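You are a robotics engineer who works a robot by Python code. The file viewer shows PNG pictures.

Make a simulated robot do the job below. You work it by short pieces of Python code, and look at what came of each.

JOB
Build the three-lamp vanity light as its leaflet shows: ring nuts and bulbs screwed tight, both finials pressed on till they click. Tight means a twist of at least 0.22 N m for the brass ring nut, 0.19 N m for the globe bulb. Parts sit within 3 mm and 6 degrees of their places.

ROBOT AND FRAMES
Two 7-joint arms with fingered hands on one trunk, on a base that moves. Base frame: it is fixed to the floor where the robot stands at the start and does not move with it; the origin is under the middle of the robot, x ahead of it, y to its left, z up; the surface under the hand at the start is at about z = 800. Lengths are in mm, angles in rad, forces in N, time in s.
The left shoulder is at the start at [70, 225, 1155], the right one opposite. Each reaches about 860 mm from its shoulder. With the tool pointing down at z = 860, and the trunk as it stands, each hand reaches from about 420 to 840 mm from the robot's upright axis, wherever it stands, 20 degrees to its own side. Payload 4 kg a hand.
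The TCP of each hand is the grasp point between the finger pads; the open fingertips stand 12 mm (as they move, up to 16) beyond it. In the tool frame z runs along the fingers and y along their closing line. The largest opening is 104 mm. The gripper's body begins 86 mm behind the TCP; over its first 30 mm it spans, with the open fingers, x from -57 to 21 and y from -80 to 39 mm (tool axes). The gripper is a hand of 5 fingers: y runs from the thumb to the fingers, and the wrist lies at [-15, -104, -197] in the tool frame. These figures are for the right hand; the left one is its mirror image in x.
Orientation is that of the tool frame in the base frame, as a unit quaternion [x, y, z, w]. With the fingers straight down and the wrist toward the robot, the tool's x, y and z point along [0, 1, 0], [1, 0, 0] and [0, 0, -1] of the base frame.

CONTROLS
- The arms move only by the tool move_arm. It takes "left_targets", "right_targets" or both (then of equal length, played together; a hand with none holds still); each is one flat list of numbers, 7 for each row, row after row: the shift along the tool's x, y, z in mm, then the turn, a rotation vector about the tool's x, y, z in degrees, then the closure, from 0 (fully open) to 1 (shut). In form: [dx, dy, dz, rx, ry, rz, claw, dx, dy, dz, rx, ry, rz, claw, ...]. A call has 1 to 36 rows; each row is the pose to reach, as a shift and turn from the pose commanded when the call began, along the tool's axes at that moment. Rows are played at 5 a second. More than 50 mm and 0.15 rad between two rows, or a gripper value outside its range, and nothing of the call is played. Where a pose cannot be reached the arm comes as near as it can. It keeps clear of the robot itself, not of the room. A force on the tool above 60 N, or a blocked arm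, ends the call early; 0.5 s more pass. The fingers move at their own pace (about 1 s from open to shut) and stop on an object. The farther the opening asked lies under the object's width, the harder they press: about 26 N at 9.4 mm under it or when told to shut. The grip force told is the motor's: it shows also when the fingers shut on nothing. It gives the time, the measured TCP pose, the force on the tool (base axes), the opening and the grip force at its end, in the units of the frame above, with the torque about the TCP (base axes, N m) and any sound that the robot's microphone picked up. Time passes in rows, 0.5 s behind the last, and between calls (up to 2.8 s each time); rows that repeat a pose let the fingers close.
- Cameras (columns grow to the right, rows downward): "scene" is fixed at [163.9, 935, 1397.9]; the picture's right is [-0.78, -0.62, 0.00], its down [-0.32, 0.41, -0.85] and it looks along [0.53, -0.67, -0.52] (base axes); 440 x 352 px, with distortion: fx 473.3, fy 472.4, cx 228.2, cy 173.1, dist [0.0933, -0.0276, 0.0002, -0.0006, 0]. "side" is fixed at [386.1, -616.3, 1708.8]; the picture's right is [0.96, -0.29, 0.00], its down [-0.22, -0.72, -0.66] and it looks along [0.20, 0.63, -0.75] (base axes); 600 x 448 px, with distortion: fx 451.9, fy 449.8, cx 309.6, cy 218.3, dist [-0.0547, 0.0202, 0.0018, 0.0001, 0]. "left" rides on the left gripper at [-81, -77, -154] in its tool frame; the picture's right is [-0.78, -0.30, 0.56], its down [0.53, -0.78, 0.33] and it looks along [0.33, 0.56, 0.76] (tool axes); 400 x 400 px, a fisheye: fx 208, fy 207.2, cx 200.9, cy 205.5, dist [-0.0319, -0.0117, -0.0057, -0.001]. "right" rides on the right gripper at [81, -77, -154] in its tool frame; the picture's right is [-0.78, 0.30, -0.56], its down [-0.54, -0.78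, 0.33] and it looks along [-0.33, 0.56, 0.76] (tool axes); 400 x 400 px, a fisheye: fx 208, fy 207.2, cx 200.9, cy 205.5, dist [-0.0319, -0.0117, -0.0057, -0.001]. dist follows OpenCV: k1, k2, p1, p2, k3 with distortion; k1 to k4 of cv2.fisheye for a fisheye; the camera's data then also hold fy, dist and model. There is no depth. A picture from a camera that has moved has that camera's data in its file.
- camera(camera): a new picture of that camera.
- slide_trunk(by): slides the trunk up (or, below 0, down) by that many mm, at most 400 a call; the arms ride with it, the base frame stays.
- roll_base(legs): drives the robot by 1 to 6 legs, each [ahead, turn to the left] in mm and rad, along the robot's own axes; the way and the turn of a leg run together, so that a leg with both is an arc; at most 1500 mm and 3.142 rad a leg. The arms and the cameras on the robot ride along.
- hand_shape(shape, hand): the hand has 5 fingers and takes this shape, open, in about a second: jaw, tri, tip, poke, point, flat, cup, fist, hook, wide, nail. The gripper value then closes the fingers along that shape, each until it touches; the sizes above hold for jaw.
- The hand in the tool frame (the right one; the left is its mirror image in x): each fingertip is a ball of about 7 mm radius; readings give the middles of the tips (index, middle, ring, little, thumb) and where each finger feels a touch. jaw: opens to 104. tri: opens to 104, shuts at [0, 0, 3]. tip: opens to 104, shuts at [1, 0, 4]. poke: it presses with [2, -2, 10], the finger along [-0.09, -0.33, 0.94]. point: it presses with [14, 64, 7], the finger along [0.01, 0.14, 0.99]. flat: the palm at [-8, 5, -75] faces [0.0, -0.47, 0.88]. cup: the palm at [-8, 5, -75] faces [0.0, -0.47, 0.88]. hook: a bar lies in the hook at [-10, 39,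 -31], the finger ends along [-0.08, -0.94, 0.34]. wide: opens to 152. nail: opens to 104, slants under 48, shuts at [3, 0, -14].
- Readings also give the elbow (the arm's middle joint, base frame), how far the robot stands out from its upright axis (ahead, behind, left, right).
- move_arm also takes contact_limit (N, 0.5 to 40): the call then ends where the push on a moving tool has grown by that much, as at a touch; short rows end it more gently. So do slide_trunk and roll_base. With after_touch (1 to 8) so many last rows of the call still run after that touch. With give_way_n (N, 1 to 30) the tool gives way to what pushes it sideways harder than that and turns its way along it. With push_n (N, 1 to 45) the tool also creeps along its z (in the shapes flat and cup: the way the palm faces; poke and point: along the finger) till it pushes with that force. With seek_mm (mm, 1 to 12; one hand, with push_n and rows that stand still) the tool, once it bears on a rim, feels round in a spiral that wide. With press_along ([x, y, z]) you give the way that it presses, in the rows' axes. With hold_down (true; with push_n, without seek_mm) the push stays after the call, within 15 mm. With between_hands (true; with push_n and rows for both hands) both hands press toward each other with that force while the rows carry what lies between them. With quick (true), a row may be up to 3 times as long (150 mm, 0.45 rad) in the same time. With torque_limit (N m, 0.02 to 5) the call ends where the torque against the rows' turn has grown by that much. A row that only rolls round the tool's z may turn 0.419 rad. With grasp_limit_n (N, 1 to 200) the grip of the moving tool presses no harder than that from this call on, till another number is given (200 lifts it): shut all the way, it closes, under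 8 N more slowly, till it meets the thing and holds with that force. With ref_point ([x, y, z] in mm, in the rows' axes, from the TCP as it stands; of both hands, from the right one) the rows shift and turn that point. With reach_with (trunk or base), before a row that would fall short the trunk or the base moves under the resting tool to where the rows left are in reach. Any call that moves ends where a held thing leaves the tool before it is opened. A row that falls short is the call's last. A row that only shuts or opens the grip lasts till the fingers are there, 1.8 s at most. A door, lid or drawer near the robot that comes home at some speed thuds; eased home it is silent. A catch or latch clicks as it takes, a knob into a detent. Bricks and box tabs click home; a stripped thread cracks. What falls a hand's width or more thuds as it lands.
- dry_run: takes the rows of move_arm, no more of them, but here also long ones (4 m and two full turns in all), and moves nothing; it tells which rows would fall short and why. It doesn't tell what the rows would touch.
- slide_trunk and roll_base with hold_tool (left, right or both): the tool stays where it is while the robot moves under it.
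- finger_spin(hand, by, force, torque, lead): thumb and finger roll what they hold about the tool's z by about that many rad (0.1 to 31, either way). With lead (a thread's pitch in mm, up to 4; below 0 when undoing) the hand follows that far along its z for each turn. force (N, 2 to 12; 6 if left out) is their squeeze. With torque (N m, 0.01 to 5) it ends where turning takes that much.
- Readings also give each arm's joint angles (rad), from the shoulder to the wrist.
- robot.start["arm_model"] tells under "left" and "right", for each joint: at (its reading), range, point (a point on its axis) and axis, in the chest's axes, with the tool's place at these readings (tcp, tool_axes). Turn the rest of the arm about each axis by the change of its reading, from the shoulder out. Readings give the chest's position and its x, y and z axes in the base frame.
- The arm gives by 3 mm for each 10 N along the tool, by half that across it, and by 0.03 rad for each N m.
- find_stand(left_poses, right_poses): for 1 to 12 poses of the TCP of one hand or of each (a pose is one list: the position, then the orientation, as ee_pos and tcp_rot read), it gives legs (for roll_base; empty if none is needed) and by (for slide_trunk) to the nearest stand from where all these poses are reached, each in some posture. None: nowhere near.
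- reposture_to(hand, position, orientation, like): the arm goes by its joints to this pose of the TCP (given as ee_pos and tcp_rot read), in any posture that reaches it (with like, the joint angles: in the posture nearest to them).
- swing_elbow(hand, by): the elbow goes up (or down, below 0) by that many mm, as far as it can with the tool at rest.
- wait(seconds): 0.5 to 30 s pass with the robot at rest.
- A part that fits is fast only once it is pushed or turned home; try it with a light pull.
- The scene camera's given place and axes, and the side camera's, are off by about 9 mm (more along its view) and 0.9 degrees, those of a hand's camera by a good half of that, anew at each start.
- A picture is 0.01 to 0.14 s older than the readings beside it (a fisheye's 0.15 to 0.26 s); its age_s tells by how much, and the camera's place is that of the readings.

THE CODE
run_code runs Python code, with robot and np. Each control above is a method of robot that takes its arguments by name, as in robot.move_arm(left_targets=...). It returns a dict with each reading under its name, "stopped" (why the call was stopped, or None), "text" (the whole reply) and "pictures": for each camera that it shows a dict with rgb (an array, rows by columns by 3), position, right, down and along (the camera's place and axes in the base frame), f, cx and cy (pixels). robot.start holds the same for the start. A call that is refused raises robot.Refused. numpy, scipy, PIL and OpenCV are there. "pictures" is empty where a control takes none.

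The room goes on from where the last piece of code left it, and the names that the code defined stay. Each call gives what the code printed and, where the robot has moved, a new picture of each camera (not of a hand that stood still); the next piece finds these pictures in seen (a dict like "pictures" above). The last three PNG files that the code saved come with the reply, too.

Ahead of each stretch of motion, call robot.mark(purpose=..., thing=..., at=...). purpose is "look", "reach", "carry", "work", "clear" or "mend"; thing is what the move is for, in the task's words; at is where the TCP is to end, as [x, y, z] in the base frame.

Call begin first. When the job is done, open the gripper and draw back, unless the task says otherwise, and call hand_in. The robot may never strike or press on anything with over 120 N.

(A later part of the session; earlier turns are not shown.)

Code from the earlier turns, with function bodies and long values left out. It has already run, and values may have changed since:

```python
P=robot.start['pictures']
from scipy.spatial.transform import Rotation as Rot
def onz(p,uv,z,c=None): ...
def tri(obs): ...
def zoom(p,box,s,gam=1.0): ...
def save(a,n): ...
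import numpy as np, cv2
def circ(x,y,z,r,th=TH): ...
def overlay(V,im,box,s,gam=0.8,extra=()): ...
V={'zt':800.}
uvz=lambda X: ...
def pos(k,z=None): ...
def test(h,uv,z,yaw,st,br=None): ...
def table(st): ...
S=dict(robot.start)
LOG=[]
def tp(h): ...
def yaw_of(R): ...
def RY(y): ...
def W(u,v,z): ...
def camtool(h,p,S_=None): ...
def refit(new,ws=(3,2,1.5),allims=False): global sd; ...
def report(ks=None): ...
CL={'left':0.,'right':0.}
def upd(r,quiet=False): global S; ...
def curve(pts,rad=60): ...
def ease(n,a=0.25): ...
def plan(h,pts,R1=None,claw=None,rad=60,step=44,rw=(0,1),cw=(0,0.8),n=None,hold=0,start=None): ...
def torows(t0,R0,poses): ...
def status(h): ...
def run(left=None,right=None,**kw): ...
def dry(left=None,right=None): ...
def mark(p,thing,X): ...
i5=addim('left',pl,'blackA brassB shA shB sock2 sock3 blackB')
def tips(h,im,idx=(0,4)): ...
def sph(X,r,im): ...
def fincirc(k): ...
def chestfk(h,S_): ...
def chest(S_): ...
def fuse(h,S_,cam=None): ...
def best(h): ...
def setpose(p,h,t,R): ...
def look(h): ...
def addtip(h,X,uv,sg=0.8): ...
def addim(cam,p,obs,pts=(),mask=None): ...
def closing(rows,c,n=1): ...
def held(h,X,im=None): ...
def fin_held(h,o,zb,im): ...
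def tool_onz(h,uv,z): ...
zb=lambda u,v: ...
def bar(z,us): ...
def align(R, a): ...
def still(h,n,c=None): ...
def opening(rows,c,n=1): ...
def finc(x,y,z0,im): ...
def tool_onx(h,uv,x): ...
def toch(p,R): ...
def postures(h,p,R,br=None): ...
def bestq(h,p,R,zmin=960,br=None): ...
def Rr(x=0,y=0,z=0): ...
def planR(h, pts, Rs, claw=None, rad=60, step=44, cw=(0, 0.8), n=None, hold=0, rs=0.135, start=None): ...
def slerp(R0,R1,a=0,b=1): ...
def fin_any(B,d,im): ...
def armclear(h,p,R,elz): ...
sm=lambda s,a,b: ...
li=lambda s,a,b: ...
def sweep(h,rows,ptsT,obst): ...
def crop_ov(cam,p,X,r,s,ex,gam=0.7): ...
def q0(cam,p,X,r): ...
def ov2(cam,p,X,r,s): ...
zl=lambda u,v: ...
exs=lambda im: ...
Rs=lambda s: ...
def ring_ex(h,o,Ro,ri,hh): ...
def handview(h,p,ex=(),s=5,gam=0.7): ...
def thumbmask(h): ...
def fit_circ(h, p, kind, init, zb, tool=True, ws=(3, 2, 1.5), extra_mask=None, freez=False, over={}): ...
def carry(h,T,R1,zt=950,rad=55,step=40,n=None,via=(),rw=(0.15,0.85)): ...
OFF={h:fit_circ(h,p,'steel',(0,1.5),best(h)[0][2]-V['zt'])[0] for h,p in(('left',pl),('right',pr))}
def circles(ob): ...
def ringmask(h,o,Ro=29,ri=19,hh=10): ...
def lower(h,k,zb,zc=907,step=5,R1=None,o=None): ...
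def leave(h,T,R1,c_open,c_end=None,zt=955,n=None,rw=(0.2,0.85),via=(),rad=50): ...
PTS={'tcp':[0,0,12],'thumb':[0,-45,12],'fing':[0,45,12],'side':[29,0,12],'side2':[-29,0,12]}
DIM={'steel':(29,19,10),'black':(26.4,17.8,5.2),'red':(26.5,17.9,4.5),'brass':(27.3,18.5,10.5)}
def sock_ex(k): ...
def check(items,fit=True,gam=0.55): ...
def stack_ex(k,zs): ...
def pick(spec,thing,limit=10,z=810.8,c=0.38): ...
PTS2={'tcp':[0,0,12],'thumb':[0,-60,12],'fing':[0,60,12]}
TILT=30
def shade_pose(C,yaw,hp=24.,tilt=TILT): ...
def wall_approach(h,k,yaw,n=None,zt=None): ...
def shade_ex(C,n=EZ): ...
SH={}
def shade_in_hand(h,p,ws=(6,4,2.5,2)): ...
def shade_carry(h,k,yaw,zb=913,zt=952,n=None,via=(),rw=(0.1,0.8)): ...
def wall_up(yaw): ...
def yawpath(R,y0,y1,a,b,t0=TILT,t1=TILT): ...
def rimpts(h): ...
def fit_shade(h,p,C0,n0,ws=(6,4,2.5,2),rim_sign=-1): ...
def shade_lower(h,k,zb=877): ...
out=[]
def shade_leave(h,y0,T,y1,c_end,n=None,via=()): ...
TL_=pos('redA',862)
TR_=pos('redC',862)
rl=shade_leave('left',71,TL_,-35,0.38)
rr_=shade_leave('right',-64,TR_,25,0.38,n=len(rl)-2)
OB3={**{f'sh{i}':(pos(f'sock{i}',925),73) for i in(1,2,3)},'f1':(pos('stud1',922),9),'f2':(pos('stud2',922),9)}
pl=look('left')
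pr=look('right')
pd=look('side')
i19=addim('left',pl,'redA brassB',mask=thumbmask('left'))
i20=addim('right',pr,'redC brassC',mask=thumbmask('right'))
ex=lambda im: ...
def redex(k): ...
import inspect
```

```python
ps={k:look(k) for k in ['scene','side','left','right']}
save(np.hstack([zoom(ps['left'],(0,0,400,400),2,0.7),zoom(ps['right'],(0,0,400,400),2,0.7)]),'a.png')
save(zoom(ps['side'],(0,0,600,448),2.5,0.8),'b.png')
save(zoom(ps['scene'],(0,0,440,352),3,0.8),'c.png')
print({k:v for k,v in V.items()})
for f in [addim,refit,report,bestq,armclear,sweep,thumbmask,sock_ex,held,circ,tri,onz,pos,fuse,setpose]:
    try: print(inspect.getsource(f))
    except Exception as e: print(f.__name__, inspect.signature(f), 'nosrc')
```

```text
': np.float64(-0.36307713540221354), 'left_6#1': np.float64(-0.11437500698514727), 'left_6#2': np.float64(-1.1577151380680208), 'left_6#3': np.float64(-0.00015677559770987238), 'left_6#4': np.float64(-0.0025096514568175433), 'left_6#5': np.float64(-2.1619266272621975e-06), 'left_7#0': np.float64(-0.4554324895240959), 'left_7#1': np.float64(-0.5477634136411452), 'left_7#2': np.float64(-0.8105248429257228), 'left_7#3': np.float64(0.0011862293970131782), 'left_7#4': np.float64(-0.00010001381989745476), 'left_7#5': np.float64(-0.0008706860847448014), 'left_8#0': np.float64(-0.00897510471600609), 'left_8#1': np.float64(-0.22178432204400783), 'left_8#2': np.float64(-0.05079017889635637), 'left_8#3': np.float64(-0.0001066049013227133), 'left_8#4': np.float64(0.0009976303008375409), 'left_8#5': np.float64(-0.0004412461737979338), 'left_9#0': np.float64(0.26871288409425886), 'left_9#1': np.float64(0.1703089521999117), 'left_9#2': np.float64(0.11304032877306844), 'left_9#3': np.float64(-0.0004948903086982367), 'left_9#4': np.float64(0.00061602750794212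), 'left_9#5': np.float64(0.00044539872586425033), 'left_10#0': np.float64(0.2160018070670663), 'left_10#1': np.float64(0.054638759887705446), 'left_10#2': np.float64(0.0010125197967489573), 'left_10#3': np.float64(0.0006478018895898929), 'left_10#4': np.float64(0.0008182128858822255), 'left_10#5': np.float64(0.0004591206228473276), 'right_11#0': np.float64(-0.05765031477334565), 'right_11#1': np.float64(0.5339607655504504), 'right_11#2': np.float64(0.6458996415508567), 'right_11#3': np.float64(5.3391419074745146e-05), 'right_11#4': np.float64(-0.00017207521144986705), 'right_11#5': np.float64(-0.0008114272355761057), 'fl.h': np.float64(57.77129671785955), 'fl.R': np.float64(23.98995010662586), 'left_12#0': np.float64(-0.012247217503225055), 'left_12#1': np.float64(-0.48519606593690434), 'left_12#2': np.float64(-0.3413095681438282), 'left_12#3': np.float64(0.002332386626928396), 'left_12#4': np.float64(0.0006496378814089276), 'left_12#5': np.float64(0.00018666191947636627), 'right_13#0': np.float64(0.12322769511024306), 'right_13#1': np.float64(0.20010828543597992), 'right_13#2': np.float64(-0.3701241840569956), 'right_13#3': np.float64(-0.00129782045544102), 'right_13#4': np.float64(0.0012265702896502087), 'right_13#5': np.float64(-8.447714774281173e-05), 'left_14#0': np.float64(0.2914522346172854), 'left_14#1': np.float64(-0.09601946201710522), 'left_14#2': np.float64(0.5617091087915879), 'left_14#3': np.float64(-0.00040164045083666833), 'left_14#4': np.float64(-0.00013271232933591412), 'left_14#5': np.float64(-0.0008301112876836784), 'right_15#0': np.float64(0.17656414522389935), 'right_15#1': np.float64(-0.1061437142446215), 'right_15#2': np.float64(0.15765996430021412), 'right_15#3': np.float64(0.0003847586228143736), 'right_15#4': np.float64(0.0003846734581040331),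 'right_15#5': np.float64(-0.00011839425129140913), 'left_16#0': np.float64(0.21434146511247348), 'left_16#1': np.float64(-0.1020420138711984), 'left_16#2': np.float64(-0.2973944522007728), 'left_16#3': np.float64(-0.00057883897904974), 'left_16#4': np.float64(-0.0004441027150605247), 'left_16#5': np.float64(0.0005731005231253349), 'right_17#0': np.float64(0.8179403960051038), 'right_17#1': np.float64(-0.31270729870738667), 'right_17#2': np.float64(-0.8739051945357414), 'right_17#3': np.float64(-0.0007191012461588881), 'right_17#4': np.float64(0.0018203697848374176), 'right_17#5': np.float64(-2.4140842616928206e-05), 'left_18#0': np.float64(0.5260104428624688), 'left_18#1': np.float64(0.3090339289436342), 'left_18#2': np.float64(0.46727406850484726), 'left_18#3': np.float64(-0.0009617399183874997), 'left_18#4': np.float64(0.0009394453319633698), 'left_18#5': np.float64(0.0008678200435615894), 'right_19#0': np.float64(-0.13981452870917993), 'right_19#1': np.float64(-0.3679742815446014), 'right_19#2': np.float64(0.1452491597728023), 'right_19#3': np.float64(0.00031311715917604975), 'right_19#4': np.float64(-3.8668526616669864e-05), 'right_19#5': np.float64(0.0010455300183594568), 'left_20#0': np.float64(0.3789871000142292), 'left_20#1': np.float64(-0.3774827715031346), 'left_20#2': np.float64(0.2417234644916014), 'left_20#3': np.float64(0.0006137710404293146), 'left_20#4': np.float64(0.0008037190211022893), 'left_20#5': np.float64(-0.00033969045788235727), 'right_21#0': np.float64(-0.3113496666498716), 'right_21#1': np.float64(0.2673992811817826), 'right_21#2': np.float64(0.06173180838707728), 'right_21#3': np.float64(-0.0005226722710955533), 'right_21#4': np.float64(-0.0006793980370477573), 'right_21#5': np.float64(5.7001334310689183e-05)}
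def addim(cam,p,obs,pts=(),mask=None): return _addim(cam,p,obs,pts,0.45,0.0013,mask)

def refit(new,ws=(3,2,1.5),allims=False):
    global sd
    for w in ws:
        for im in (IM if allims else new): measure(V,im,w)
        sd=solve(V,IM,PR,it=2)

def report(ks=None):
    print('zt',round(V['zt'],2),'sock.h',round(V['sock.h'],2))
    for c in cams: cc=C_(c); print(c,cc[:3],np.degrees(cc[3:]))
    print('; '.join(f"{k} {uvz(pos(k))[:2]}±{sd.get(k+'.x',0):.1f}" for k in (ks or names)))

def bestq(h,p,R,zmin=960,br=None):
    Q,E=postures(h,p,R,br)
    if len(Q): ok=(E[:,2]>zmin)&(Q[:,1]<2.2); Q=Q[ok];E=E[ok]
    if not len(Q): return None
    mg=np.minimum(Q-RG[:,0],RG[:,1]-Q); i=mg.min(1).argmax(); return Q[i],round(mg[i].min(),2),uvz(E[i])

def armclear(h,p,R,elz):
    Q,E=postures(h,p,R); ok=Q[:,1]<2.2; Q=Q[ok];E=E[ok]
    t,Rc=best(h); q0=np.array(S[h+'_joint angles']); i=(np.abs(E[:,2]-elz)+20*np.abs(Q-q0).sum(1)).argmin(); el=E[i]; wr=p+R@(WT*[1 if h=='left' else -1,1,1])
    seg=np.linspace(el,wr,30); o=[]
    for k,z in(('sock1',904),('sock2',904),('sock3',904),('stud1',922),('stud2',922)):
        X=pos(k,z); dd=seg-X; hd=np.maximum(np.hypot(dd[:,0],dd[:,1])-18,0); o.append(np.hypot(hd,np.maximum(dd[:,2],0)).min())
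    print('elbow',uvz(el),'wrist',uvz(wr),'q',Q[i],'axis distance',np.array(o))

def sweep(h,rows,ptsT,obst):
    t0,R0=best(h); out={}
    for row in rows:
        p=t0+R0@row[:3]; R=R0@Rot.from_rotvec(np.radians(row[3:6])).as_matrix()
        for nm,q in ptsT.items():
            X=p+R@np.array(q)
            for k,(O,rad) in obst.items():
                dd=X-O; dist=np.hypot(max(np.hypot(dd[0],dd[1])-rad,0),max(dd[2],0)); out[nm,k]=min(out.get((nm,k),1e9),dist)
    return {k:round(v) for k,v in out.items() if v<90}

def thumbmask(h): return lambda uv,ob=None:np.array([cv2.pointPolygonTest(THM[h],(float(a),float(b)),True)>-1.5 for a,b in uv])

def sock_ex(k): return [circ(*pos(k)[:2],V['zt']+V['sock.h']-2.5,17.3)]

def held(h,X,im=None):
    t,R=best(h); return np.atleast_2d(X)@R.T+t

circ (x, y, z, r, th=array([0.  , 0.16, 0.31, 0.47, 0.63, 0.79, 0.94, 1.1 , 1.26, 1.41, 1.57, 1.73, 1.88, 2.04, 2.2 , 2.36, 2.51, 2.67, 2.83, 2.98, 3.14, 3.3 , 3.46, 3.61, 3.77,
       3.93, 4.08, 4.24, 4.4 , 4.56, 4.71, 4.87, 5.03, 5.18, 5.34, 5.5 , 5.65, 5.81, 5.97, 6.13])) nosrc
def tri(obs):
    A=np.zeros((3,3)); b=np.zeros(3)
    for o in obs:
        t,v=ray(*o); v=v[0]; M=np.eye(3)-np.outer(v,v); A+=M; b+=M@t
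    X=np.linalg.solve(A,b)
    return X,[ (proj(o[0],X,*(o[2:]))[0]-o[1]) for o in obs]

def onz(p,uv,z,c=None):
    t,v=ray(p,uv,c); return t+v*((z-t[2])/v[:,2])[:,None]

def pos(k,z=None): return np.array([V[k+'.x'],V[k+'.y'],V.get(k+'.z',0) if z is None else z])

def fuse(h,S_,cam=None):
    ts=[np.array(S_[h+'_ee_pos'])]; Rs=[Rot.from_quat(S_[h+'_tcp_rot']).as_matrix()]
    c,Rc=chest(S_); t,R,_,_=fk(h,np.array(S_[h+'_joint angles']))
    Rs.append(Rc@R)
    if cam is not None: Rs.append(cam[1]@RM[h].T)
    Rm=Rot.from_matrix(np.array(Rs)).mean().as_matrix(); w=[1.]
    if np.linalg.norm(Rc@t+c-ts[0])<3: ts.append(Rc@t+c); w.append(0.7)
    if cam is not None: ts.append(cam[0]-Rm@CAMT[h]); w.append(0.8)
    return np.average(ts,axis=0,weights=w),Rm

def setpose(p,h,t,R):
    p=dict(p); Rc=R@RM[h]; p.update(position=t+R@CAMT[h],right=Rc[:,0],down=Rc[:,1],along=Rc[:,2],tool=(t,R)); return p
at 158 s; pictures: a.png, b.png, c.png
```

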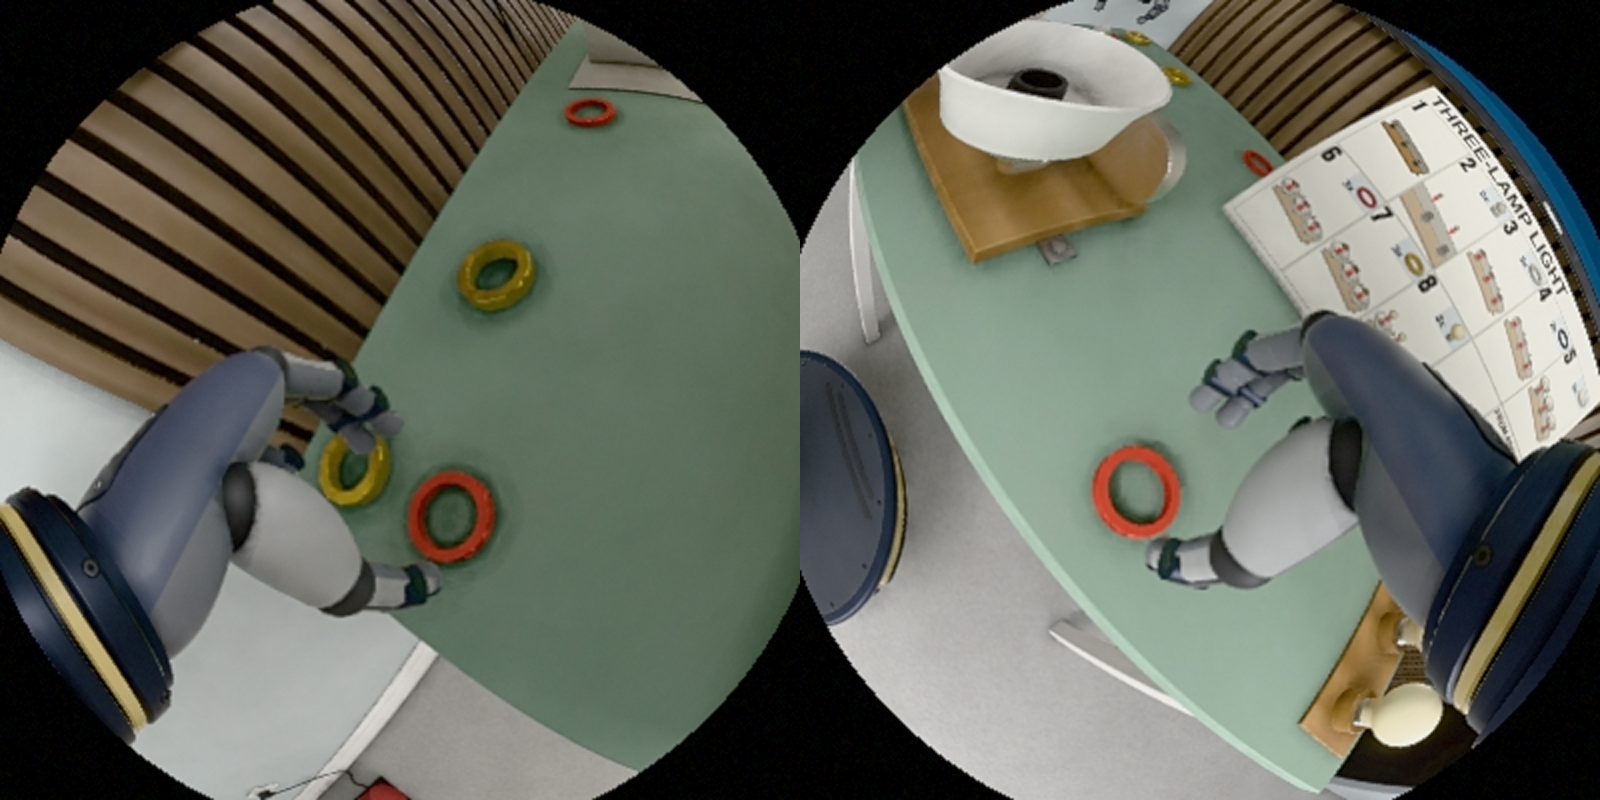

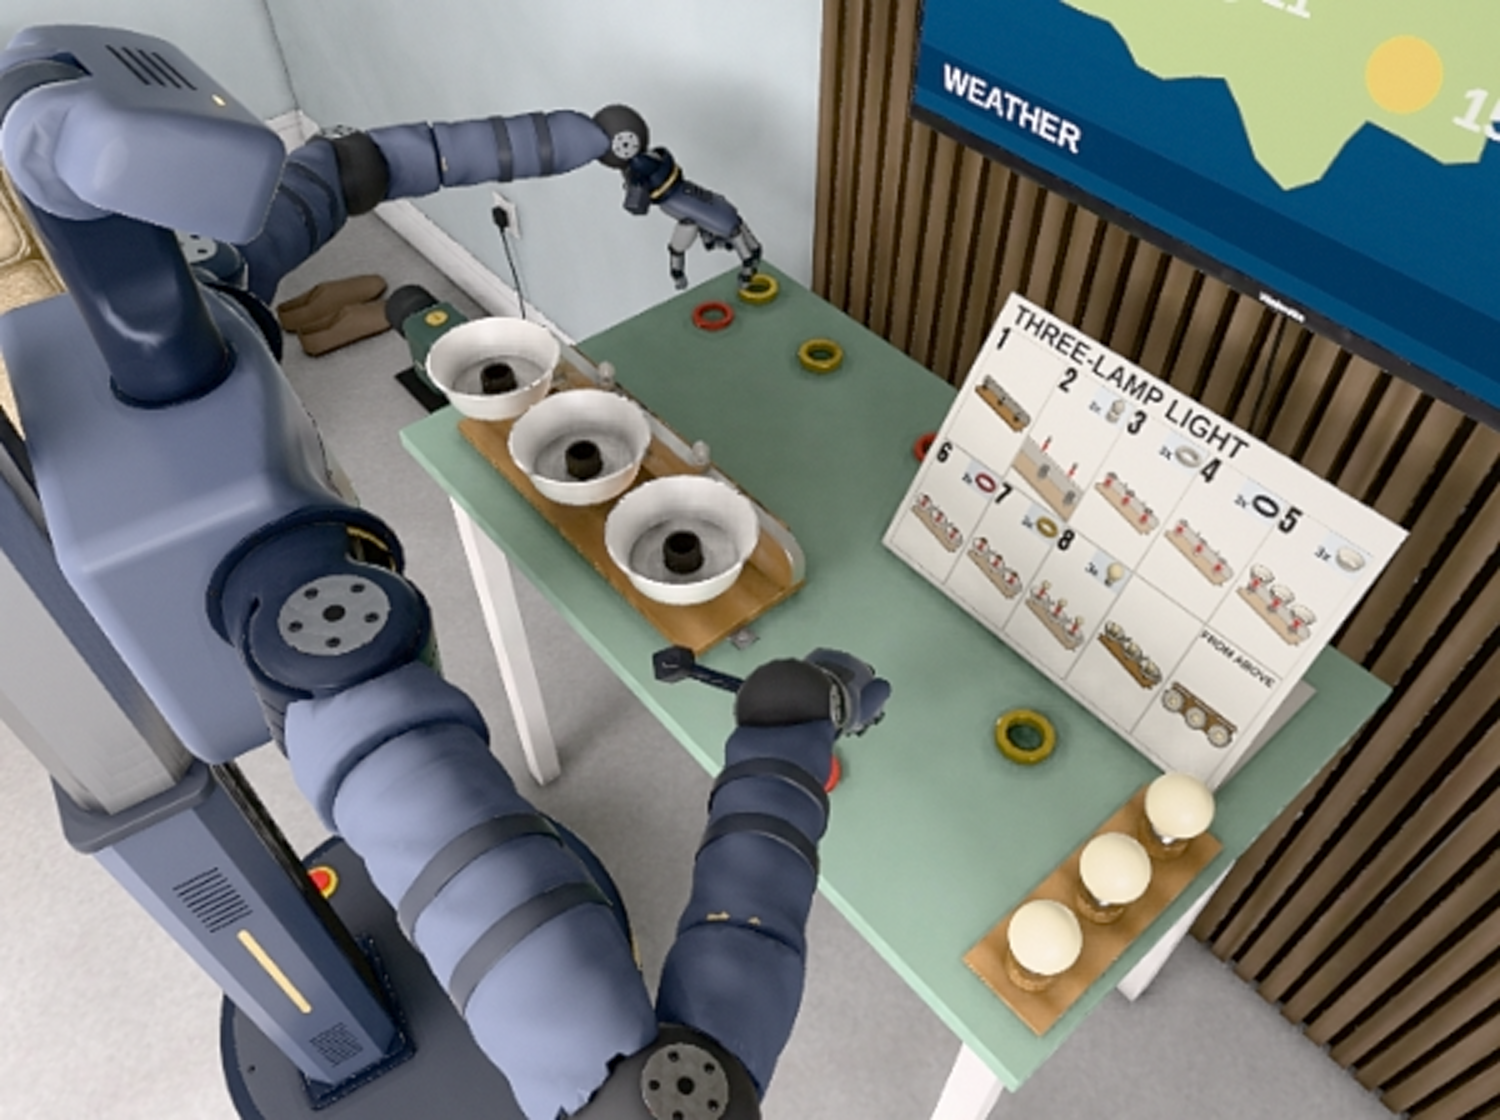

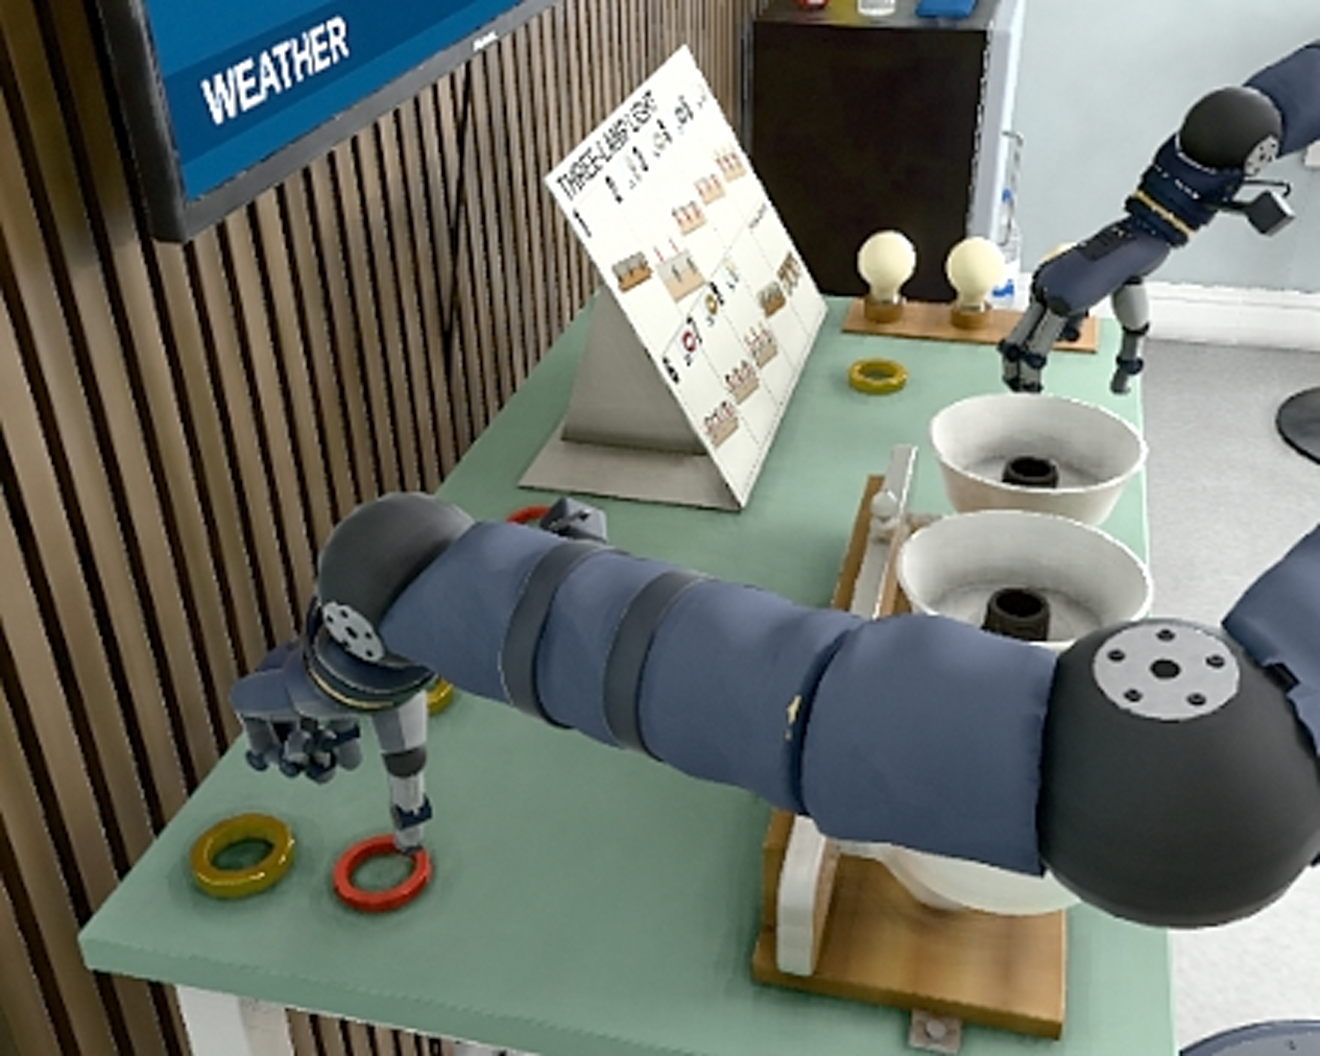

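```python
print({k:round(float(v),2) for k,v in V.items() if '#' not in k})
i1=addim('left',ps['left'],'redA brassB redB',mask=thumbmask('left')); i2=addim('right',ps['right'],'redC',mask=thumbmask('right'))
refit([i1,i2]); report(['redA','redB','redC','brassA','brassB','brassC'])
print({k:round(float(v),2) for k,v in V.items() if k.startswith(('red.','brass.','black.'))})
a=zoom(ps['left'],(150,200,260,295),7,0.6); b=zoom(ps['right'],(115,200,225,295),7,0.6)
save(np.hstack([a,b]),'a.png')
a=zoom(ps['scene'],(55,260,155,310),12,0.7); b=zoom(ps['left'],(215,105,315,165),12,0.7)
save(np.vstack([a,b]),'b.png')
for k in S:
    if 'touch' in k: print(k,S[k])
```

```text
{'zt': 800.12, 'scene.0': 5.33, 'scene.1': 2.94, 'scene.2': 11.36, 'scene.3': 0.0, 'scene.4': -0.0, 'scene.5': 0.01, 'side.0': -0.02, 'side.1': -0.57, 'side.2': -9.67, 'side.3': 0.0, 'side.4': 0.0, 'side.5': -0.01, 'left.0': 4.84, 'left.1': -2.77, 'left.2': 1.69, 'left.3': 0.01, 'left.4': -0.0, 'left.5': -0.0, 'right.0': 2.17, 'right.1': 7.67, 'right.2': 3.94, 'right.3': -0.0, 'right.4': 0.0, 'right.5': 0.0, 'brassA.x': 740.68, 'brassA.y': 611.83, 'brassA.z': 808.71, 'redA.x': 668.67, 'redA.y': 572.49, 'redA.z': 805.15, 'steelA.x': 600.2, 'steelA.y': 520.38, 'steelA.z': 810.12, 'blackA.x': 529.6, 'blackA.y': 463.6, 'blackA.z': 804.33, 'brassB.x': 778.61, 'brassB.y': 450.34, 'brassB.z': 808.76, 'steelB.x': 821.78, 'steelB.y': 331.71, 'steelB.z': 808.88, 'redB.x': 855.48, 'redB.y': 246.25, 'redB.z': 803.25, 'blackB.x': 701.42, 'blackB.y': 44.96, 'blackB.z': 803.94, 'blackC.x': 732.72, 'blackC.y': -52.91, 'blackC.z': 803.74, 'brassC.x': 782.65, 'brassC.y': -144.6, 'brassC.z': 807.59, 'steelC.x': 592.01, 'steelC.y': -28.84, 'steelC.z': 809.78, 'redC.x': 579.25, 'redC.y': -121.4, 'redC.z': 803.92, 'shA.x': 657.87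, 'shA.y': 369.54, 'shA.z': 804.06, 'shB.x': 725.0, 'shB.y': 218.48, 'shB.z': 802.76, 'shC.x': 658.01, 'shC.y': -212.6, 'shC.z': 802.39, 'sock1.x': 377.82, 'sock1.y': 409.13, 'sock1.z': 906.34, 'sock2.x': 446.7, 'sock2.y': 253.07, 'sock2.z': 904.98, 'sock3.x': 516.11, 'sock3.y': 97.96, 'sock3.z': 903.69, 'stud1.x': 494.94, 'stud1.y': 368.53, 'stud1.z': 894.83, 'stud2.x': 564.23, 'stud2.y': 212.08, 'stud2.z': 893.98, 'fin1.x': 515.49, 'fin1.y': 529.33, 'fin1.z': 822.47, 'fin2.x': 550.68, 'fin2.y': 369.01, 'fin2.z': 820.92, 'bulb1.x': 855.77, 'bulb1.y': -275.76, 'bulb1.z': 862.64, 'bulb2.x': 775.82, 'bulb2.y': -311.5, 'bulb2.z': 863.59, 'bulb3.x': 695.2, 'bulb3.y': -347.55, 'bulb3.z': 866.21, 'tc1.x': 767.68, 'tc1.y': 696.44, 'tc1.z': 798.01, 'tc2.x': 249.85, 'tc2.y': 463.66, 'tc2.z': 799.05, 'bc1.x': 319.98, 'bc1.y': 441.28, 'bc1.z': 811.01, 'bc2.x': 502.68, 'bc2.y': 30.45, 'bc2.z': 810.29, 'lf.x': 740.58, 'lf.y': 125.88, 'lf.z': 805.73, 'red.h': 5.69, 'red.b': -0.7, 'red.R': 25.94, 'red.r': 18.97, 'brass.h': 10.47, 'brass.b': 0.31, 'brass.R': 27.32, 'brass.r': 18.37, 'black.h': 5.58, 'black.b': -0.19, 'black.R': 26.12, 'black.r': 18.32, 'steel.h': 10.04, 'steel.R': 29.04, 'steel.r': 19.13, 'sh.h': 46.69, 'sh.R': 73.0, 'sh.t': 3.87, 'sh.r': 20.42, 'sock.h': 104.25, 'sock.r': 15.09, 'sock.R': 18.54, 'sock.R2': 17.49, 'sock.h2': 101.03, 'sock.m': 90.0, 'sock.m2': 75.0, 'bulb.h': 63.87, 'bulb.R': 28.02, '_x': 708.84, '_y': 345.48, '_z': 829.09, '_r': 7.0, 'tipleft0.x': 0.63, 'tipleft0.y': 55.73, 'tipleft0.z': 2.91, 'tipleft1.x': -0.81, 'tipleft1.y': -59.22, 'tipleft1.z': 2.62, 'tipleft2.x': -0.66, 'tipleft2.y': 29.85, 'tipleft2.z': 3.77, 'tipleft3.x': 0.37, 'tipleft3.y': -31.33, 'tipleft3.z': 3.26, 'tipright0.x': -0.39, 'tipright0.y': -59.32, 'tipright0.z': 2.02, 'tipright1.x':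 6.2, 'tipright1.y': 58.18, 'tipright1.z': 2.88, 'fl.h': 57.77, 'fl.R': 23.99}
zt 800.14 sock.h 104.25
scene [ 5.49  3.01 11.33] [ 0.26 -0.18  0.75]
side [ 0.11 -0.6  -9.65] [ 0.12  0.21 -0.6 ]
left [ 4.85 -2.75  1.68] [ 0.55 -0.13 -0.24]
right [2.14 7.7  3.97] [-0.07  0.21  0.02]
redA [843.93 250.34]±0.4; redB [ 881.68 -123.76]±0.4; redC [ 479.55 -346.97]±0.4; brassA [925.69 256.86]±0.5; brassB [894.5   93.82]±0.4; brassC [ 655.82 -451.02]±0.5
{'red.h': 5.7, 'red.b': -0.7, 'red.R': 25.95, 'red.r': 19.03, 'brass.h': 10.57, 'brass.b': 0.31, 'brass.R': 27.28, 'brass.r': 18.44, 'black.h': 5.61, 'black.b': -0.17, 'black.R': 26.12, 'black.r': 18.32}
left_touch [[-7.7, -2.3, 3.7], [7.0, -2.4, 5.5], None, None, [1.0, -5.0, 0.0]]
the left tool went since the first touch [0.9, 0.8, -0.4]
right_touch [[8.1, 1.1, 3.9], [-8.8, 0.5, 5.4], None, None, [-1.0, -2.9, 0.3]]
at 158 s; pictures: a.png, b.png
```

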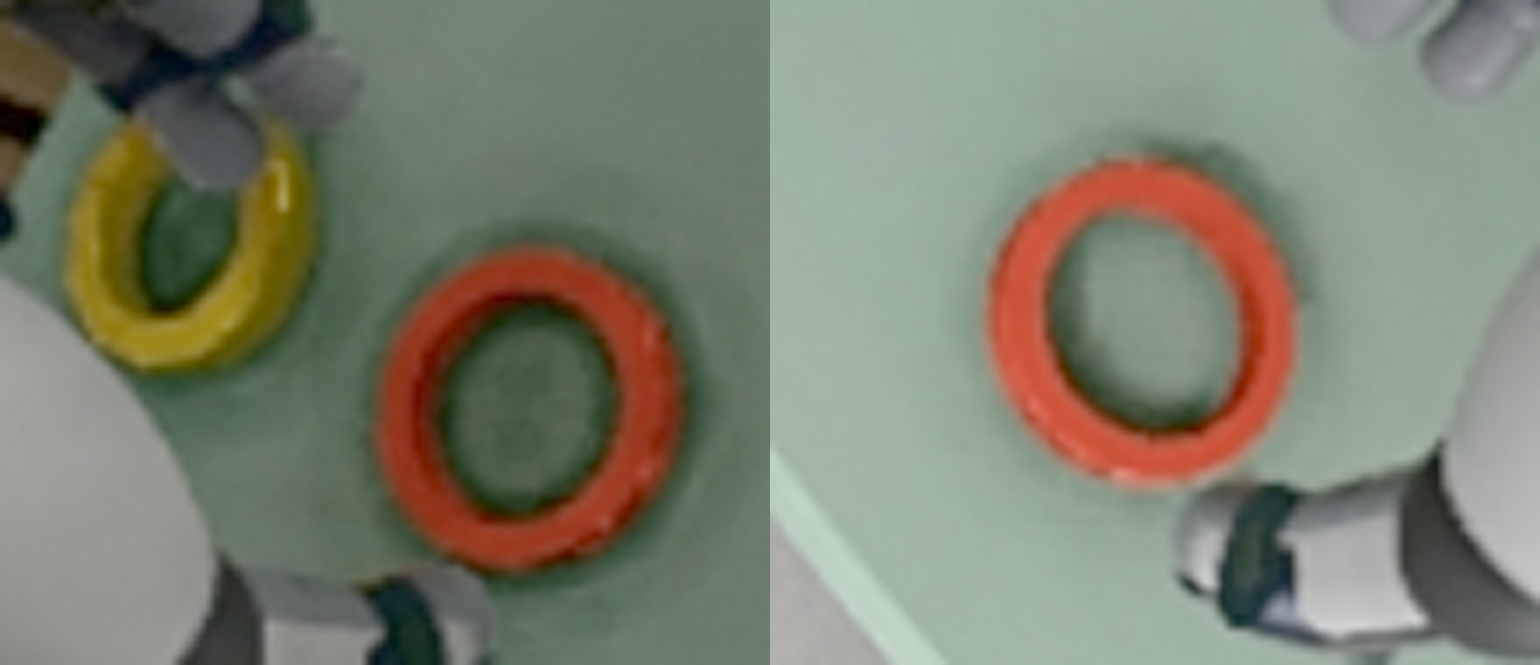

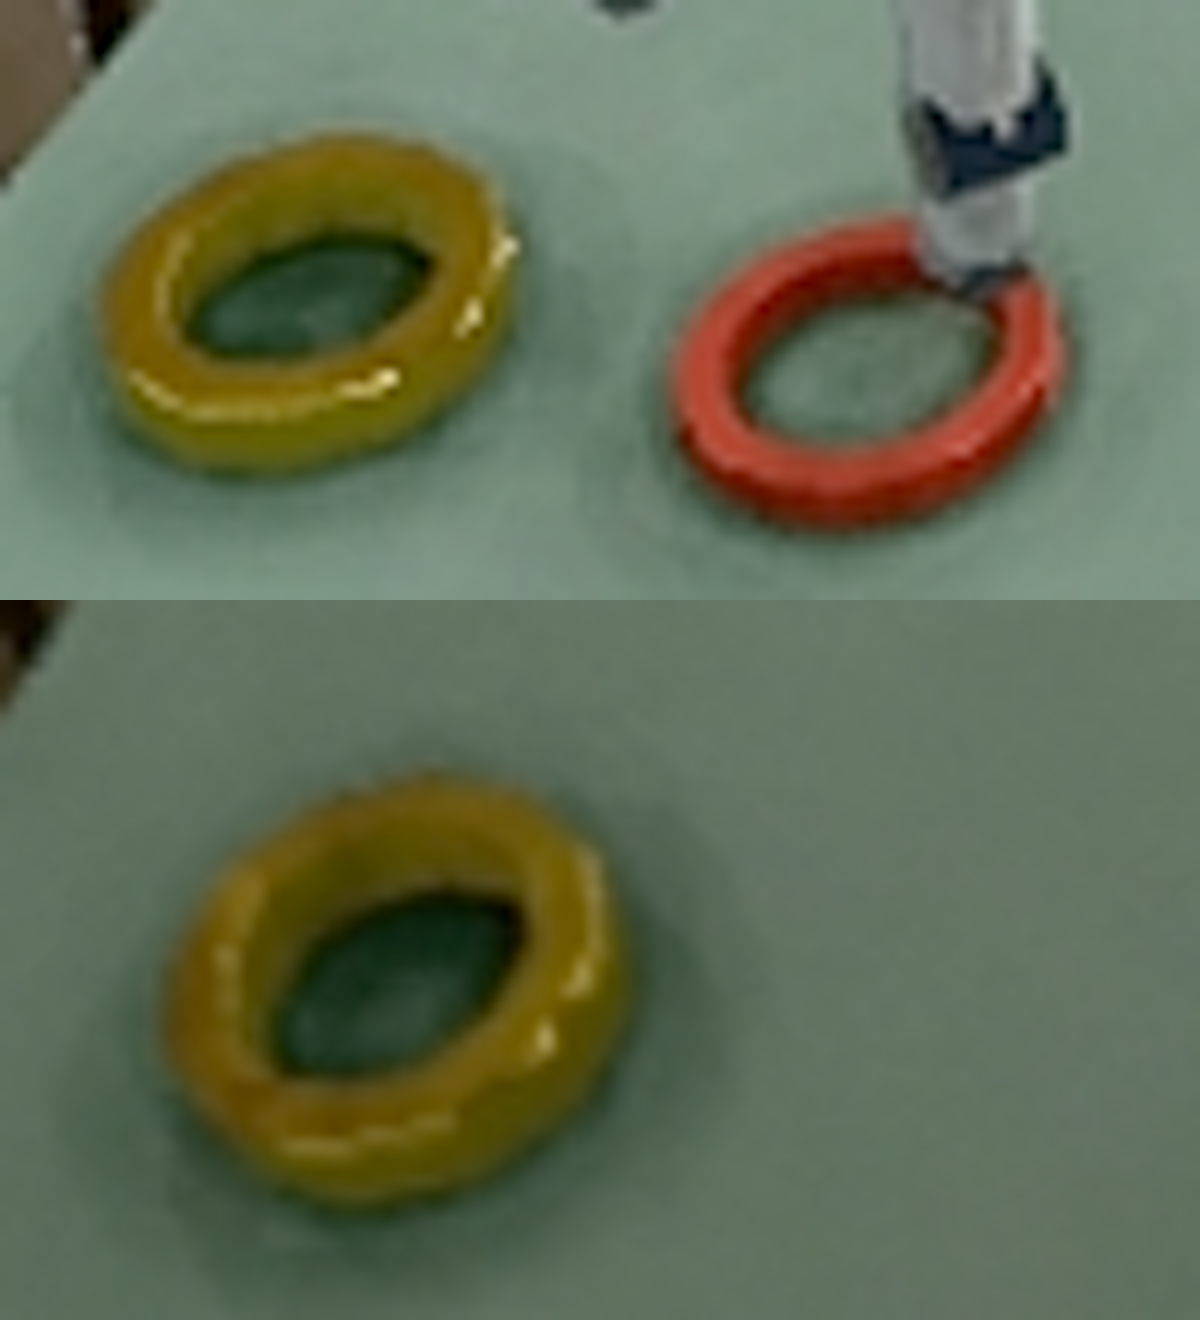

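```python
print(LOG[-1].keys())
for i,l in enumerate(LOG):
    t=l.get('time')
    s=''
    for h in('left','right'):
        if h+'_touch' in l:
            tt=l[h+'_touch']; ft=np.array(l[h+'_fingertips'])
            s+=f"\n     {h} z={l[h+'_ee_pos'][2]:.1f} op={l[h+'_opening']} g={l[h+'_grip_force']} Fz={l[h+'_force'][2]} touch={[tt[0],tt[1],tt[4]]} tips={ft[[0,1,4]].round(1).tolist()}"
    if s: print(i,t,l.get('stopped'),s)
```

```text
5.9], [0.8, -13.9, 3.2]]
18 None None 
     left z=933.6 op=9.4 g=4.3 Fz=0.6 touch=[[-0.4, 6.6, 3.9], None, [-0.1, -8.9, 3.7]] tips=[[-1.1, 11.7, 4.4], [9.4, -2.6, -55.9], [0.8, -13.9, 3.2]]
19 None None 
     left z=933.1 op=9.2 g=5.8 Fz=-0.1 touch=[[-1.4, 7.0, 3.8], None, [0.1, -9.2, 4.1]] tips=[[-1.3, 9.8, 3.4], [9.0, -2.8, -59.8], [0.8, -13.9, 3.2]]
20 None None 
     left z=915.8 op=9.1 g=6.5 Fz=-0.8 touch=[[-1.4, 7.2, 4.5], None, [0.7, -9.1, 3.6]] tips=[[-1.3, 9.8, 3.4], [9.0, -2.8, -59.8], [0.8, -13.9, 3.2]]
21 None None 
     left z=915.4 op=9.2 g=5.6 Fz=-0.8 touch=[[-1.1, 7.0, 4.4], None, [0.7, -9.0, 4.2]] tips=[[-1.3, 9.8, 3.4], [9.0, -2.8, -59.8], [-1.0, -14.3, 2.9]]
22 None stopped in row 6 (left hand): it sank and bears again, or is held from two sides; the commanded pose is now the measured one 
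     left z=905.3 op=9.0 g=17.8 Fz=2.9 touch=[[-1.7, 5.9, 3.4], None, [0.0, -8.9, 2.8]] tips=[[0.0, 9.2, 3.7], [9.0, -2.8, -59.8], [-0.3, -13.4, 3.2]]
23 None None 
     left z=905.4 op=10.1 g=7.8 Fz=-1.8 touch=[[-1.2, 6.2, 4.4], None, [-0.3, -8.7, 3.0]] tips=[[0.0, 9.2, 3.7], [9.0, -2.8, -59.8], [-0.3, -13.4, 3.2]]
24 None None 
     left z=905.6 op=10.4 g=8.1 Fz=-2.7 touch=[[-1.1, 6.1, 3.9], None, [0.5, -7.7, 3.8]] tips=[[-1.1, 8.8, 4.8], [9.0, -2.8, -59.8], [-1.1, -13.2, 2.6]]
27 None None 
     left z=812.1 op=50.8 g=11.6 Fz=0.1 touch=[[-8.4, 28.9, 4.1], [6.8, 28.4, 3.4], [-0.5, -28.0, 2.9]] tips=[[-8.7, 33.6, 3.6], [8.8, 32.9, 4.4], [0.1, -31.1, 2.9]]
     right z=812.2 op=50.4 g=11.8 Fz=-0.7 touch=[[8.0, 29.6, 3.8], [-7.2, 29.2, 4.0], [1.4, -26.2, 3.7]] tips=[[8.9, 33.6, 4.0], [-8.8, 33.5, 4.2], [0.8, -31.8, 3.3]]
28 None None 
     left z=924.5 op=50.5 g=12.0 Fz=-0.7 touch=[[-7.7, 29.0, 3.3], [6.6, 28.6, 3.7], [-1.4, -26.8, 3.2]] tips=[[-8.7, 33.6, 3.6], [8.8, 32.9, 4.4], [-0.5, -31.2, 3.3]]
     right z=924.7 op=49.8 g=12.0 Fz=-0.7 touch=[[7.8, 28.2, 3.6], [-7.0, 27.4, 4.0], [1.6, -27.1, 3.3]] tips=[[9.3, 33.4, 3.5], [-8.7, 32.1, 4.2], [0.8, -31.8, 3.3]]
29 None stopped in row 12 (right hand): the force on the tool changed by as much as was asked; the commanded pose now lies on the row's line, as far along as the tool got 
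     left z=869.3 op=50.5 g=11.4 Fz=1.0 touch=[[-7.8, 29.9, 4.0], [6.7, 27.4, 2.8], [-0.2, -26.9, 2.8]] tips=[[-9.3, 33.6, 3.8], [8.6, 32.9, 2.5], [-0.4, -33.2, 2.7]]
     right z=869.5 op=49.7 g=12.0 Fz=1.9 touch=[[8.2, 28.9, 4.4], [-7.6, 28.4, 4.4], [1.3, -26.9, 2.8]] tips=[[9.3, 33.4, 3.5], [-8.7, 32.1, 4.2], [0.8, -31.8, 3.3]]
31 None None 
     left z=813.3 op=50.3 g=10.0 Fz=0.5 touch=[[-8.6, 27.6, 4.2], [6.6, 28.1, 3.4], [-1.6, -27.6, 2.6]] tips=[[-8.8, 31.6, 4.2], [9.7, 31.5, 3.9], [0.1, -33.4, 2.6]]
     right z=812.6 op=43.8 g=10.1 Fz=1.2 touch=[[8.7, 24.2, 4.6], [-6.7, 22.8, 3.7], [0.1, -26.0, 3.6]] tips=[[8.6, 29.1, 3.6], [-9.6, 27.6, 3.8], [-0.2, -31.3, 3.5]]
32 None None 
     left z=925.7 op=50.0 g=9.8 Fz=-0.9 touch=[[-8.0, 28.2, 4.1], [6.9, 26.7, 3.6], [-1.6, -28.0, 2.5]] tips=[[-8.8, 31.6, 4.2], [9.7, 31.5, 3.9], [-0.7, -33.9, 3.1]]
     right z=922.2 op=43.2 g=9.5 Fz=-0.4 touch=[[8.2, 23.7, 3.9], [-7.3, 24.9, 4.5], [-0.4, -26.6, 4.6]] tips=[[8.6, 29.1, 3.6], [-9.6, 27.6, 3.8], [-0.2, -31.3, 3.5]]
33 None None 
     left z=870.4 op=50.0 g=10.1 Fz=4.7 touch=[[-8.9, 27.8, 3.8], [7.1, 27.5, 4.2], [-0.8, -27.8, 3.3]] tips=[[-8.8, 31.6, 4.2], [9.7, 31.5, 3.9], [0.2, -33.2, 3.0]]
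     right z=922.6 op=43.2 g=10.1 Fz=-0.2 touch=[[8.4, 23.8, 4.3], [-6.4, 22.8, 4.0], [0.1, -26.1, 5.5]] tips=[[8.6, 29.1, 3.6], [-9.6, 27.6, 3.8], [-0.2, -31.3, 3.5]]
34 None stopped in row 10 (right hand): the force on the tool changed by as much as was asked; the commanded pose now lies on the row's line, as far along as the tool got 
     left z=870.6 op=49.8 g=10.0 Fz=1.7 touch=[[-8.0, 26.8, 3.7], [6.6, 28.0, 4.1], [-2.4, -29.2, 3.0]] tips=[[-8.8, 31.6, 4.2], [9.7, 31.5, 3.9], [-1.0, -34.4, 3.5]]
     right z=882.8 op=43.2 g=10.4 Fz=2.2 touch=[[8.2, 23.8, 4.3], [-6.8, 22.7, 3.7], [0.1, -25.7, 3.3]] tips=[[8.6, 29.1, 3.6], [-9.6, 27.6, 3.8], [-1.9, -31.0, 3.0]]
36 None None 
     left z=813.0 op=42.3 g=10.2 Fz=2.3 touch=[[-7.4, 23.5, 5.4], [8.2, 24.2, 4.9], [-1.3, -26.6, 3.1]] tips=[[-9.5, 28.3, 3.6], [9.0, 27.6, 4.2], [-0.8, -31.0, 3.7]]
     right z=812.4 op=43.4 g=10.3 Fz=1.4 touch=[[7.9, 24.5, 3.6], [-7.3, 23.5, 4.2], [0.9, -26.2, 3.4]] tips=[[8.7, 29.5, 3.0], [-9.5, 28.3, 4.4], [-0.2, -31.4, 2.3]]
37 None None 
     left z=923.6 op=42.2 g=9.5 Fz=-0.5 touch=[[-7.7, 23.5, 4.0], [9.1, 23.0, 3.8], [0.5, -26.9, 5.9]] tips=[[-9.5, 28.3, 3.6], [9.0, 27.6, 4.2], [0.7, -31.0, 3.0]]
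     right z=922.6 op=42.8 g=9.8 Fz=-0.9 touch=[[8.5, 24.2, 4.0], [-7.1, 23.8, 4.1], [2.3, -25.2, 4.8]] tips=[[8.7, 29.5, 3.0], [-9.5, 28.3, 4.4], [0.7, -30.5, 2.8]]
38 None stopped in row 5 (left hand): the force on the tool changed by as much as was asked; the commanded pose now lies on the row's line, as far along as the tool got 
     left z=912.4 op=35.0 g=6.0 Fz=4.0 touch=[[-7.4, 19.6, 4.9], [5.9, 18.9, 5.0], [-0.2, -20.9, 9.0]] tips=[[-9.4, 23.9, 3.3], [8.8, 23.7, 3.7], [-0.1, -19.7, 2.0]]
     right z=910.9 op=41.9 g=10.4 Fz=-0.4 touch=[[7.6, 23.6, 4.0], [-6.5, 22.1, 4.0], [1.1, -26.5, 6.7]] tips=[[8.7, 29.5, 3.0], [-9.5, 28.3, 4.4], [0.3, -30.1, 2.8]]
39 None stopped in row 8 (right hand): the force on the tool changed by as much as was asked; the commanded pose now lies on the row's line, as far along as the tool got 
     right z=888.1 op=40.1 g=10.8 Fz=1.8 touch=[[8.2, 22.7, 5.0], [-6.8, 23.2, 4.2], [0.0, -19.6, 2.9]] tips=[[8.8, 28.3, 4.1], [-8.6, 27.2, 2.8], [0.5, -25.0, 1.9]]
40 None None 
     right z=896.3 op=37.1 g=0.1 Fz=0.3 touch=[[6.7, 20.3, 4.2], [-4.7, 27.5, 12.2], None] tips=[[9.0, 26.3, 4.7], [-9.3, 27.7, 3.9], [-0.5, -23.7, 3.1]]
41 None None 
     left z=887.6 op=38.4 g=0.1 Fz=3.1 touch=[[-8.2, 23.3, 10.3], [6.4, 23.5, 10.9], [0.8, -26.2, 9.9]] tips=[[-9.4, 25.2, 4.5], [8.7, 25.4, 4.5], [-0.4, -27.1, 2.5]]
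     right z=888.6 op=38.5 g=0.2 Fz=3.6 touch=[[9.5, 23.7, 10.2], [-3.9, 23.4, 11.2], [0.0, -24.7, 9.9]] tips=[[9.0, 26.3, 4.7], [-7.3, 26.2, 3.2], [-0.7, -26.6, 3.0]]
47 None None 
     left z=826.5 op=0.9 g=22.2 Fz=0.8 touch=[[-7.5, -0.9, 4.1], [4.2, 0.3, 9.1], [-1.5, -4.5, -0.8]] tips=[[-6.9, 2.9, 3.3], [8.4, 4.9, 2.8], [-1.2, -8.9, 2.5]]
48 None None 
     left z=950.3 op=0.0 g=22.1 Fz=-2.4 touch=[[-8.6, -0.8, 4.0], [5.0, -0.4, 8.8], [-1.1, -4.6, 0.2]] tips=[[-8.1, 3.3, 2.8], [8.2, 2.6, 2.7], [-1.2, -8.9, 2.5]]
49 None None 
     left z=939.7 op=0.0 g=22.2 Fz=-2.1 touch=[[-4.9, -1.2, 4.5], [5.5, -0.1, 10.2], [-0.1, -5.0, 0.9]] tips=[[-7.6, 2.9, 2.7], [8.2, 2.6, 2.7], [0.0, -9.1, 2.1]]
50 None None 
     left z=899.9 op=0.0 g=22.2 Fz=0.6 touch=[[-5.7, -1.1, 3.7], [6.3, -1.3, 5.9], [-0.6, -4.1, 0.7]] tips=[[-7.6, 2.9, 2.7], [8.2, 2.6, 2.7], [0.1, -7.3, 2.4]]
51 None None 
     left z=899.9 op=0.0 g=21.7 Fz=-0.7 touch=[[-6.9, -0.9, 4.0], [6.4, -0.9, 5.6], [0.1, -4.4, 1.3]] tips=[[-7.6, 2.9, 2.7], [8.2, 2.6, 2.7], [0.1, -7.3, 2.4]]
53 None None 
     left z=824.2 op=0.0 g=22.1 Fz=0.5 touch=[[-7.2, -2.2, 4.0], [5.0, -1.0, 7.6], [0.5, -5.9, 0.1]] tips=[[-7.8, 2.0, 3.0], [8.2, 3.0, 3.2], [-1.2, -9.9, 2.7]]
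     right z=827.2 op=0.2 g=17.5 Fz=1.7 touch=[[6.8, 0.5, 4.3], [-6.2, 0.2, 7.6], [-0.1, -3.9, 0.8]] tips=[[8.6, 5.3, 3.2], [-8.4, 5.4, 2.8], [-0.3, -9.2, 2.9]]
54 None None 
     left z=944.6 op=0.0 g=22.0 Fz=-3.2 touch=[[-7.0, -1.8, 4.5], [5.7, -1.5, 7.9], [-0.1, -5.6, -0.1]] tips=[[-8.6, 1.7, 3.9], [8.9, 1.8, 3.4], [-0.1, -8.9, 2.4]]
     right z=945.6 op=0.0 g=21.9 Fz=-2.5 touch=[[8.4, 1.5, 5.0], [-5.8, 1.1, 8.4], [0.3, -3.4, -0.1]] tips=[[9.3, 6.0, 4.9], [-9.3, 4.7, 2.3], [0.8, -7.1, 2.7]]
55 None None 
     left z=901.6 op=0.0 g=22.5 Fz=-0.9 touch=[[-7.7, -2.3, 3.7], [7.0, -2.4, 5.5], [1.0, -5.0, 0.0]] tips=[[-8.7, 0.9, 3.4], [8.9, 1.8, 3.4], [-0.1, -8.9, 2.4]]
     right z=908.5 op=0.2 g=22.0 Fz=-2.0 touch=[[8.1, 1.1, 3.9], [-8.8, 0.5, 5.4], [-1.0, -2.9, 0.3]] tips=[[9.7, 5.5, 3.1], [-10.1, 3.7, 1.5], [0.4, -6.7, 1.9]]
at 158 s; pictures: none, as the robot has not moved
```

```python
print(Rr(-1.2,0,0)@[0,-30,0]); 
print(PTS,PTS2,OB3)
TL=Rr(-1.2,0,0)
for h,k,y0,s,y1 in(('left','redA',-35,'sock1',-64),('right','redC',25,'sock3',32)):
    st=(pos(k,812.3),RY(y0)@TL); T=pos(s,922)
    rows=plan(h,[np.r_[st[0][:2],965],np.r_[T[:2],965],T],RY(y1)@TL,rad=55,step=42,rw=(0.15,0.85),start=st)
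    print(h,len(rows)); print(bestq(h,pos(s,894),RY(y1)@TL))
    t,R=best(h); pts=[(pos(k,812.3),RY(y0)@TL,0.4)]+[(st[0]+st[1]@r[:3],st[1]@Rot.from_rotvec(np.radians(r[3:6])).as_matrix(),0.4) for r in rows]+[(pos(s,894),RY(y1)@TL,0.4)]
    print(np.array([uvz(p[0]) for p in pts]).round(0).tolist())
    dry(**{h:torows(t,R,pts)})
```

```text
[  0.   -29.99   0.63]
{'tcp': [0, 0, 12], 'thumb': [0, -45, 12], 'fing': [0, 45, 12], 'side': [29, 0, 12], 'side2': [-29, 0, 12]} {'tcp': [0, 0, 12], 'thumb': [0, -60, 12], 'fing': [0, 60, 12]} {'sh1': (array([377.89, 409.19, 925.  ]), 73), 'sh2': (array([446.7 , 253.09, 925.  ]), 73), 'sh3': (array([516.04,  97.93, 925.  ]), 73), 'f1': (array([494.97, 368.53, 922.  ]), 9), 'f2': (array([564.21, 212.05, 922.  ]), 9)}
left 16
(array([-0.3 ,  0.94,  0.41,  2.33,  1.46, -1.41, -0.49]), np.float64(0.18), array([228.6 , 464.47, 967.89]))
[[844.0, 250.0, 812.0], [844.0, 250.0, 817.0], [844.0, 250.0, 833.0], [844.0, 250.0, 859.0], [844.0, 250.0, 894.0], [840.0, 250.0, 935.0], [811.0, 247.0, 962.0], [771.0, 244.0, 965.0], [730.0, 240.0, 965.0], [689.0, 236.0, 965.0], [648.0, 232.0, 965.0], [607.0, 228.0, 965.0], [566.0, 225.0, 965.0], [531.0, 221.0, 960.0], [513.0, 220.0, 942.0], [512.0, 220.0, 927.0], [512.0, 220.0, 922.0], [512.0, 220.0, 894.0]]
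DRY every row is in reach
left fingertips at the last pose, as now bent (base frame): [[403.0, 377.0, 890.0], [414.0, 390.0, 890.0], [388.0, 434.0, 948.0], [395.0, 443.0, 955.0], [348.0, 435.0, 890.0]]
right 13
(array([ 0.78,  0.63, -1.01,  2.37, -2.45,  1.5 , -2.46]), np.float64(0.14), array([ 340.13, -462.61,  965.61]))
[[480.0, -347.0, 812.0], [480.0, -347.0, 818.0], [480.0, -347.0, 837.0], [480.0, -347.0, 867.0], [480.0, -347.0, 907.0], [481.0, -338.0, 945.0], [485.0, -305.0, 964.0], [491.0, -266.0, 965.0], [496.0, -227.0, 965.0], [502.0, -187.0, 965.0], [507.0, -148.0, 962.0], [511.0, -124.0, 946.0], [511.0, -121.0, 928.0], [511.0, -121.0, 922.0], [511.0, -121.0, 894.0]]
DRY every row is in reach
right fingertips at the last pose, as now bent (base frame): [[531.0, 135.0, 891.0], [546.0, 125.0, 891.0], [533.0, 77.0, 949.0], [541.0, 70.0, 956.0], [494.0, 65.0, 890.0]]
at 158 s; pictures: scene, side
```

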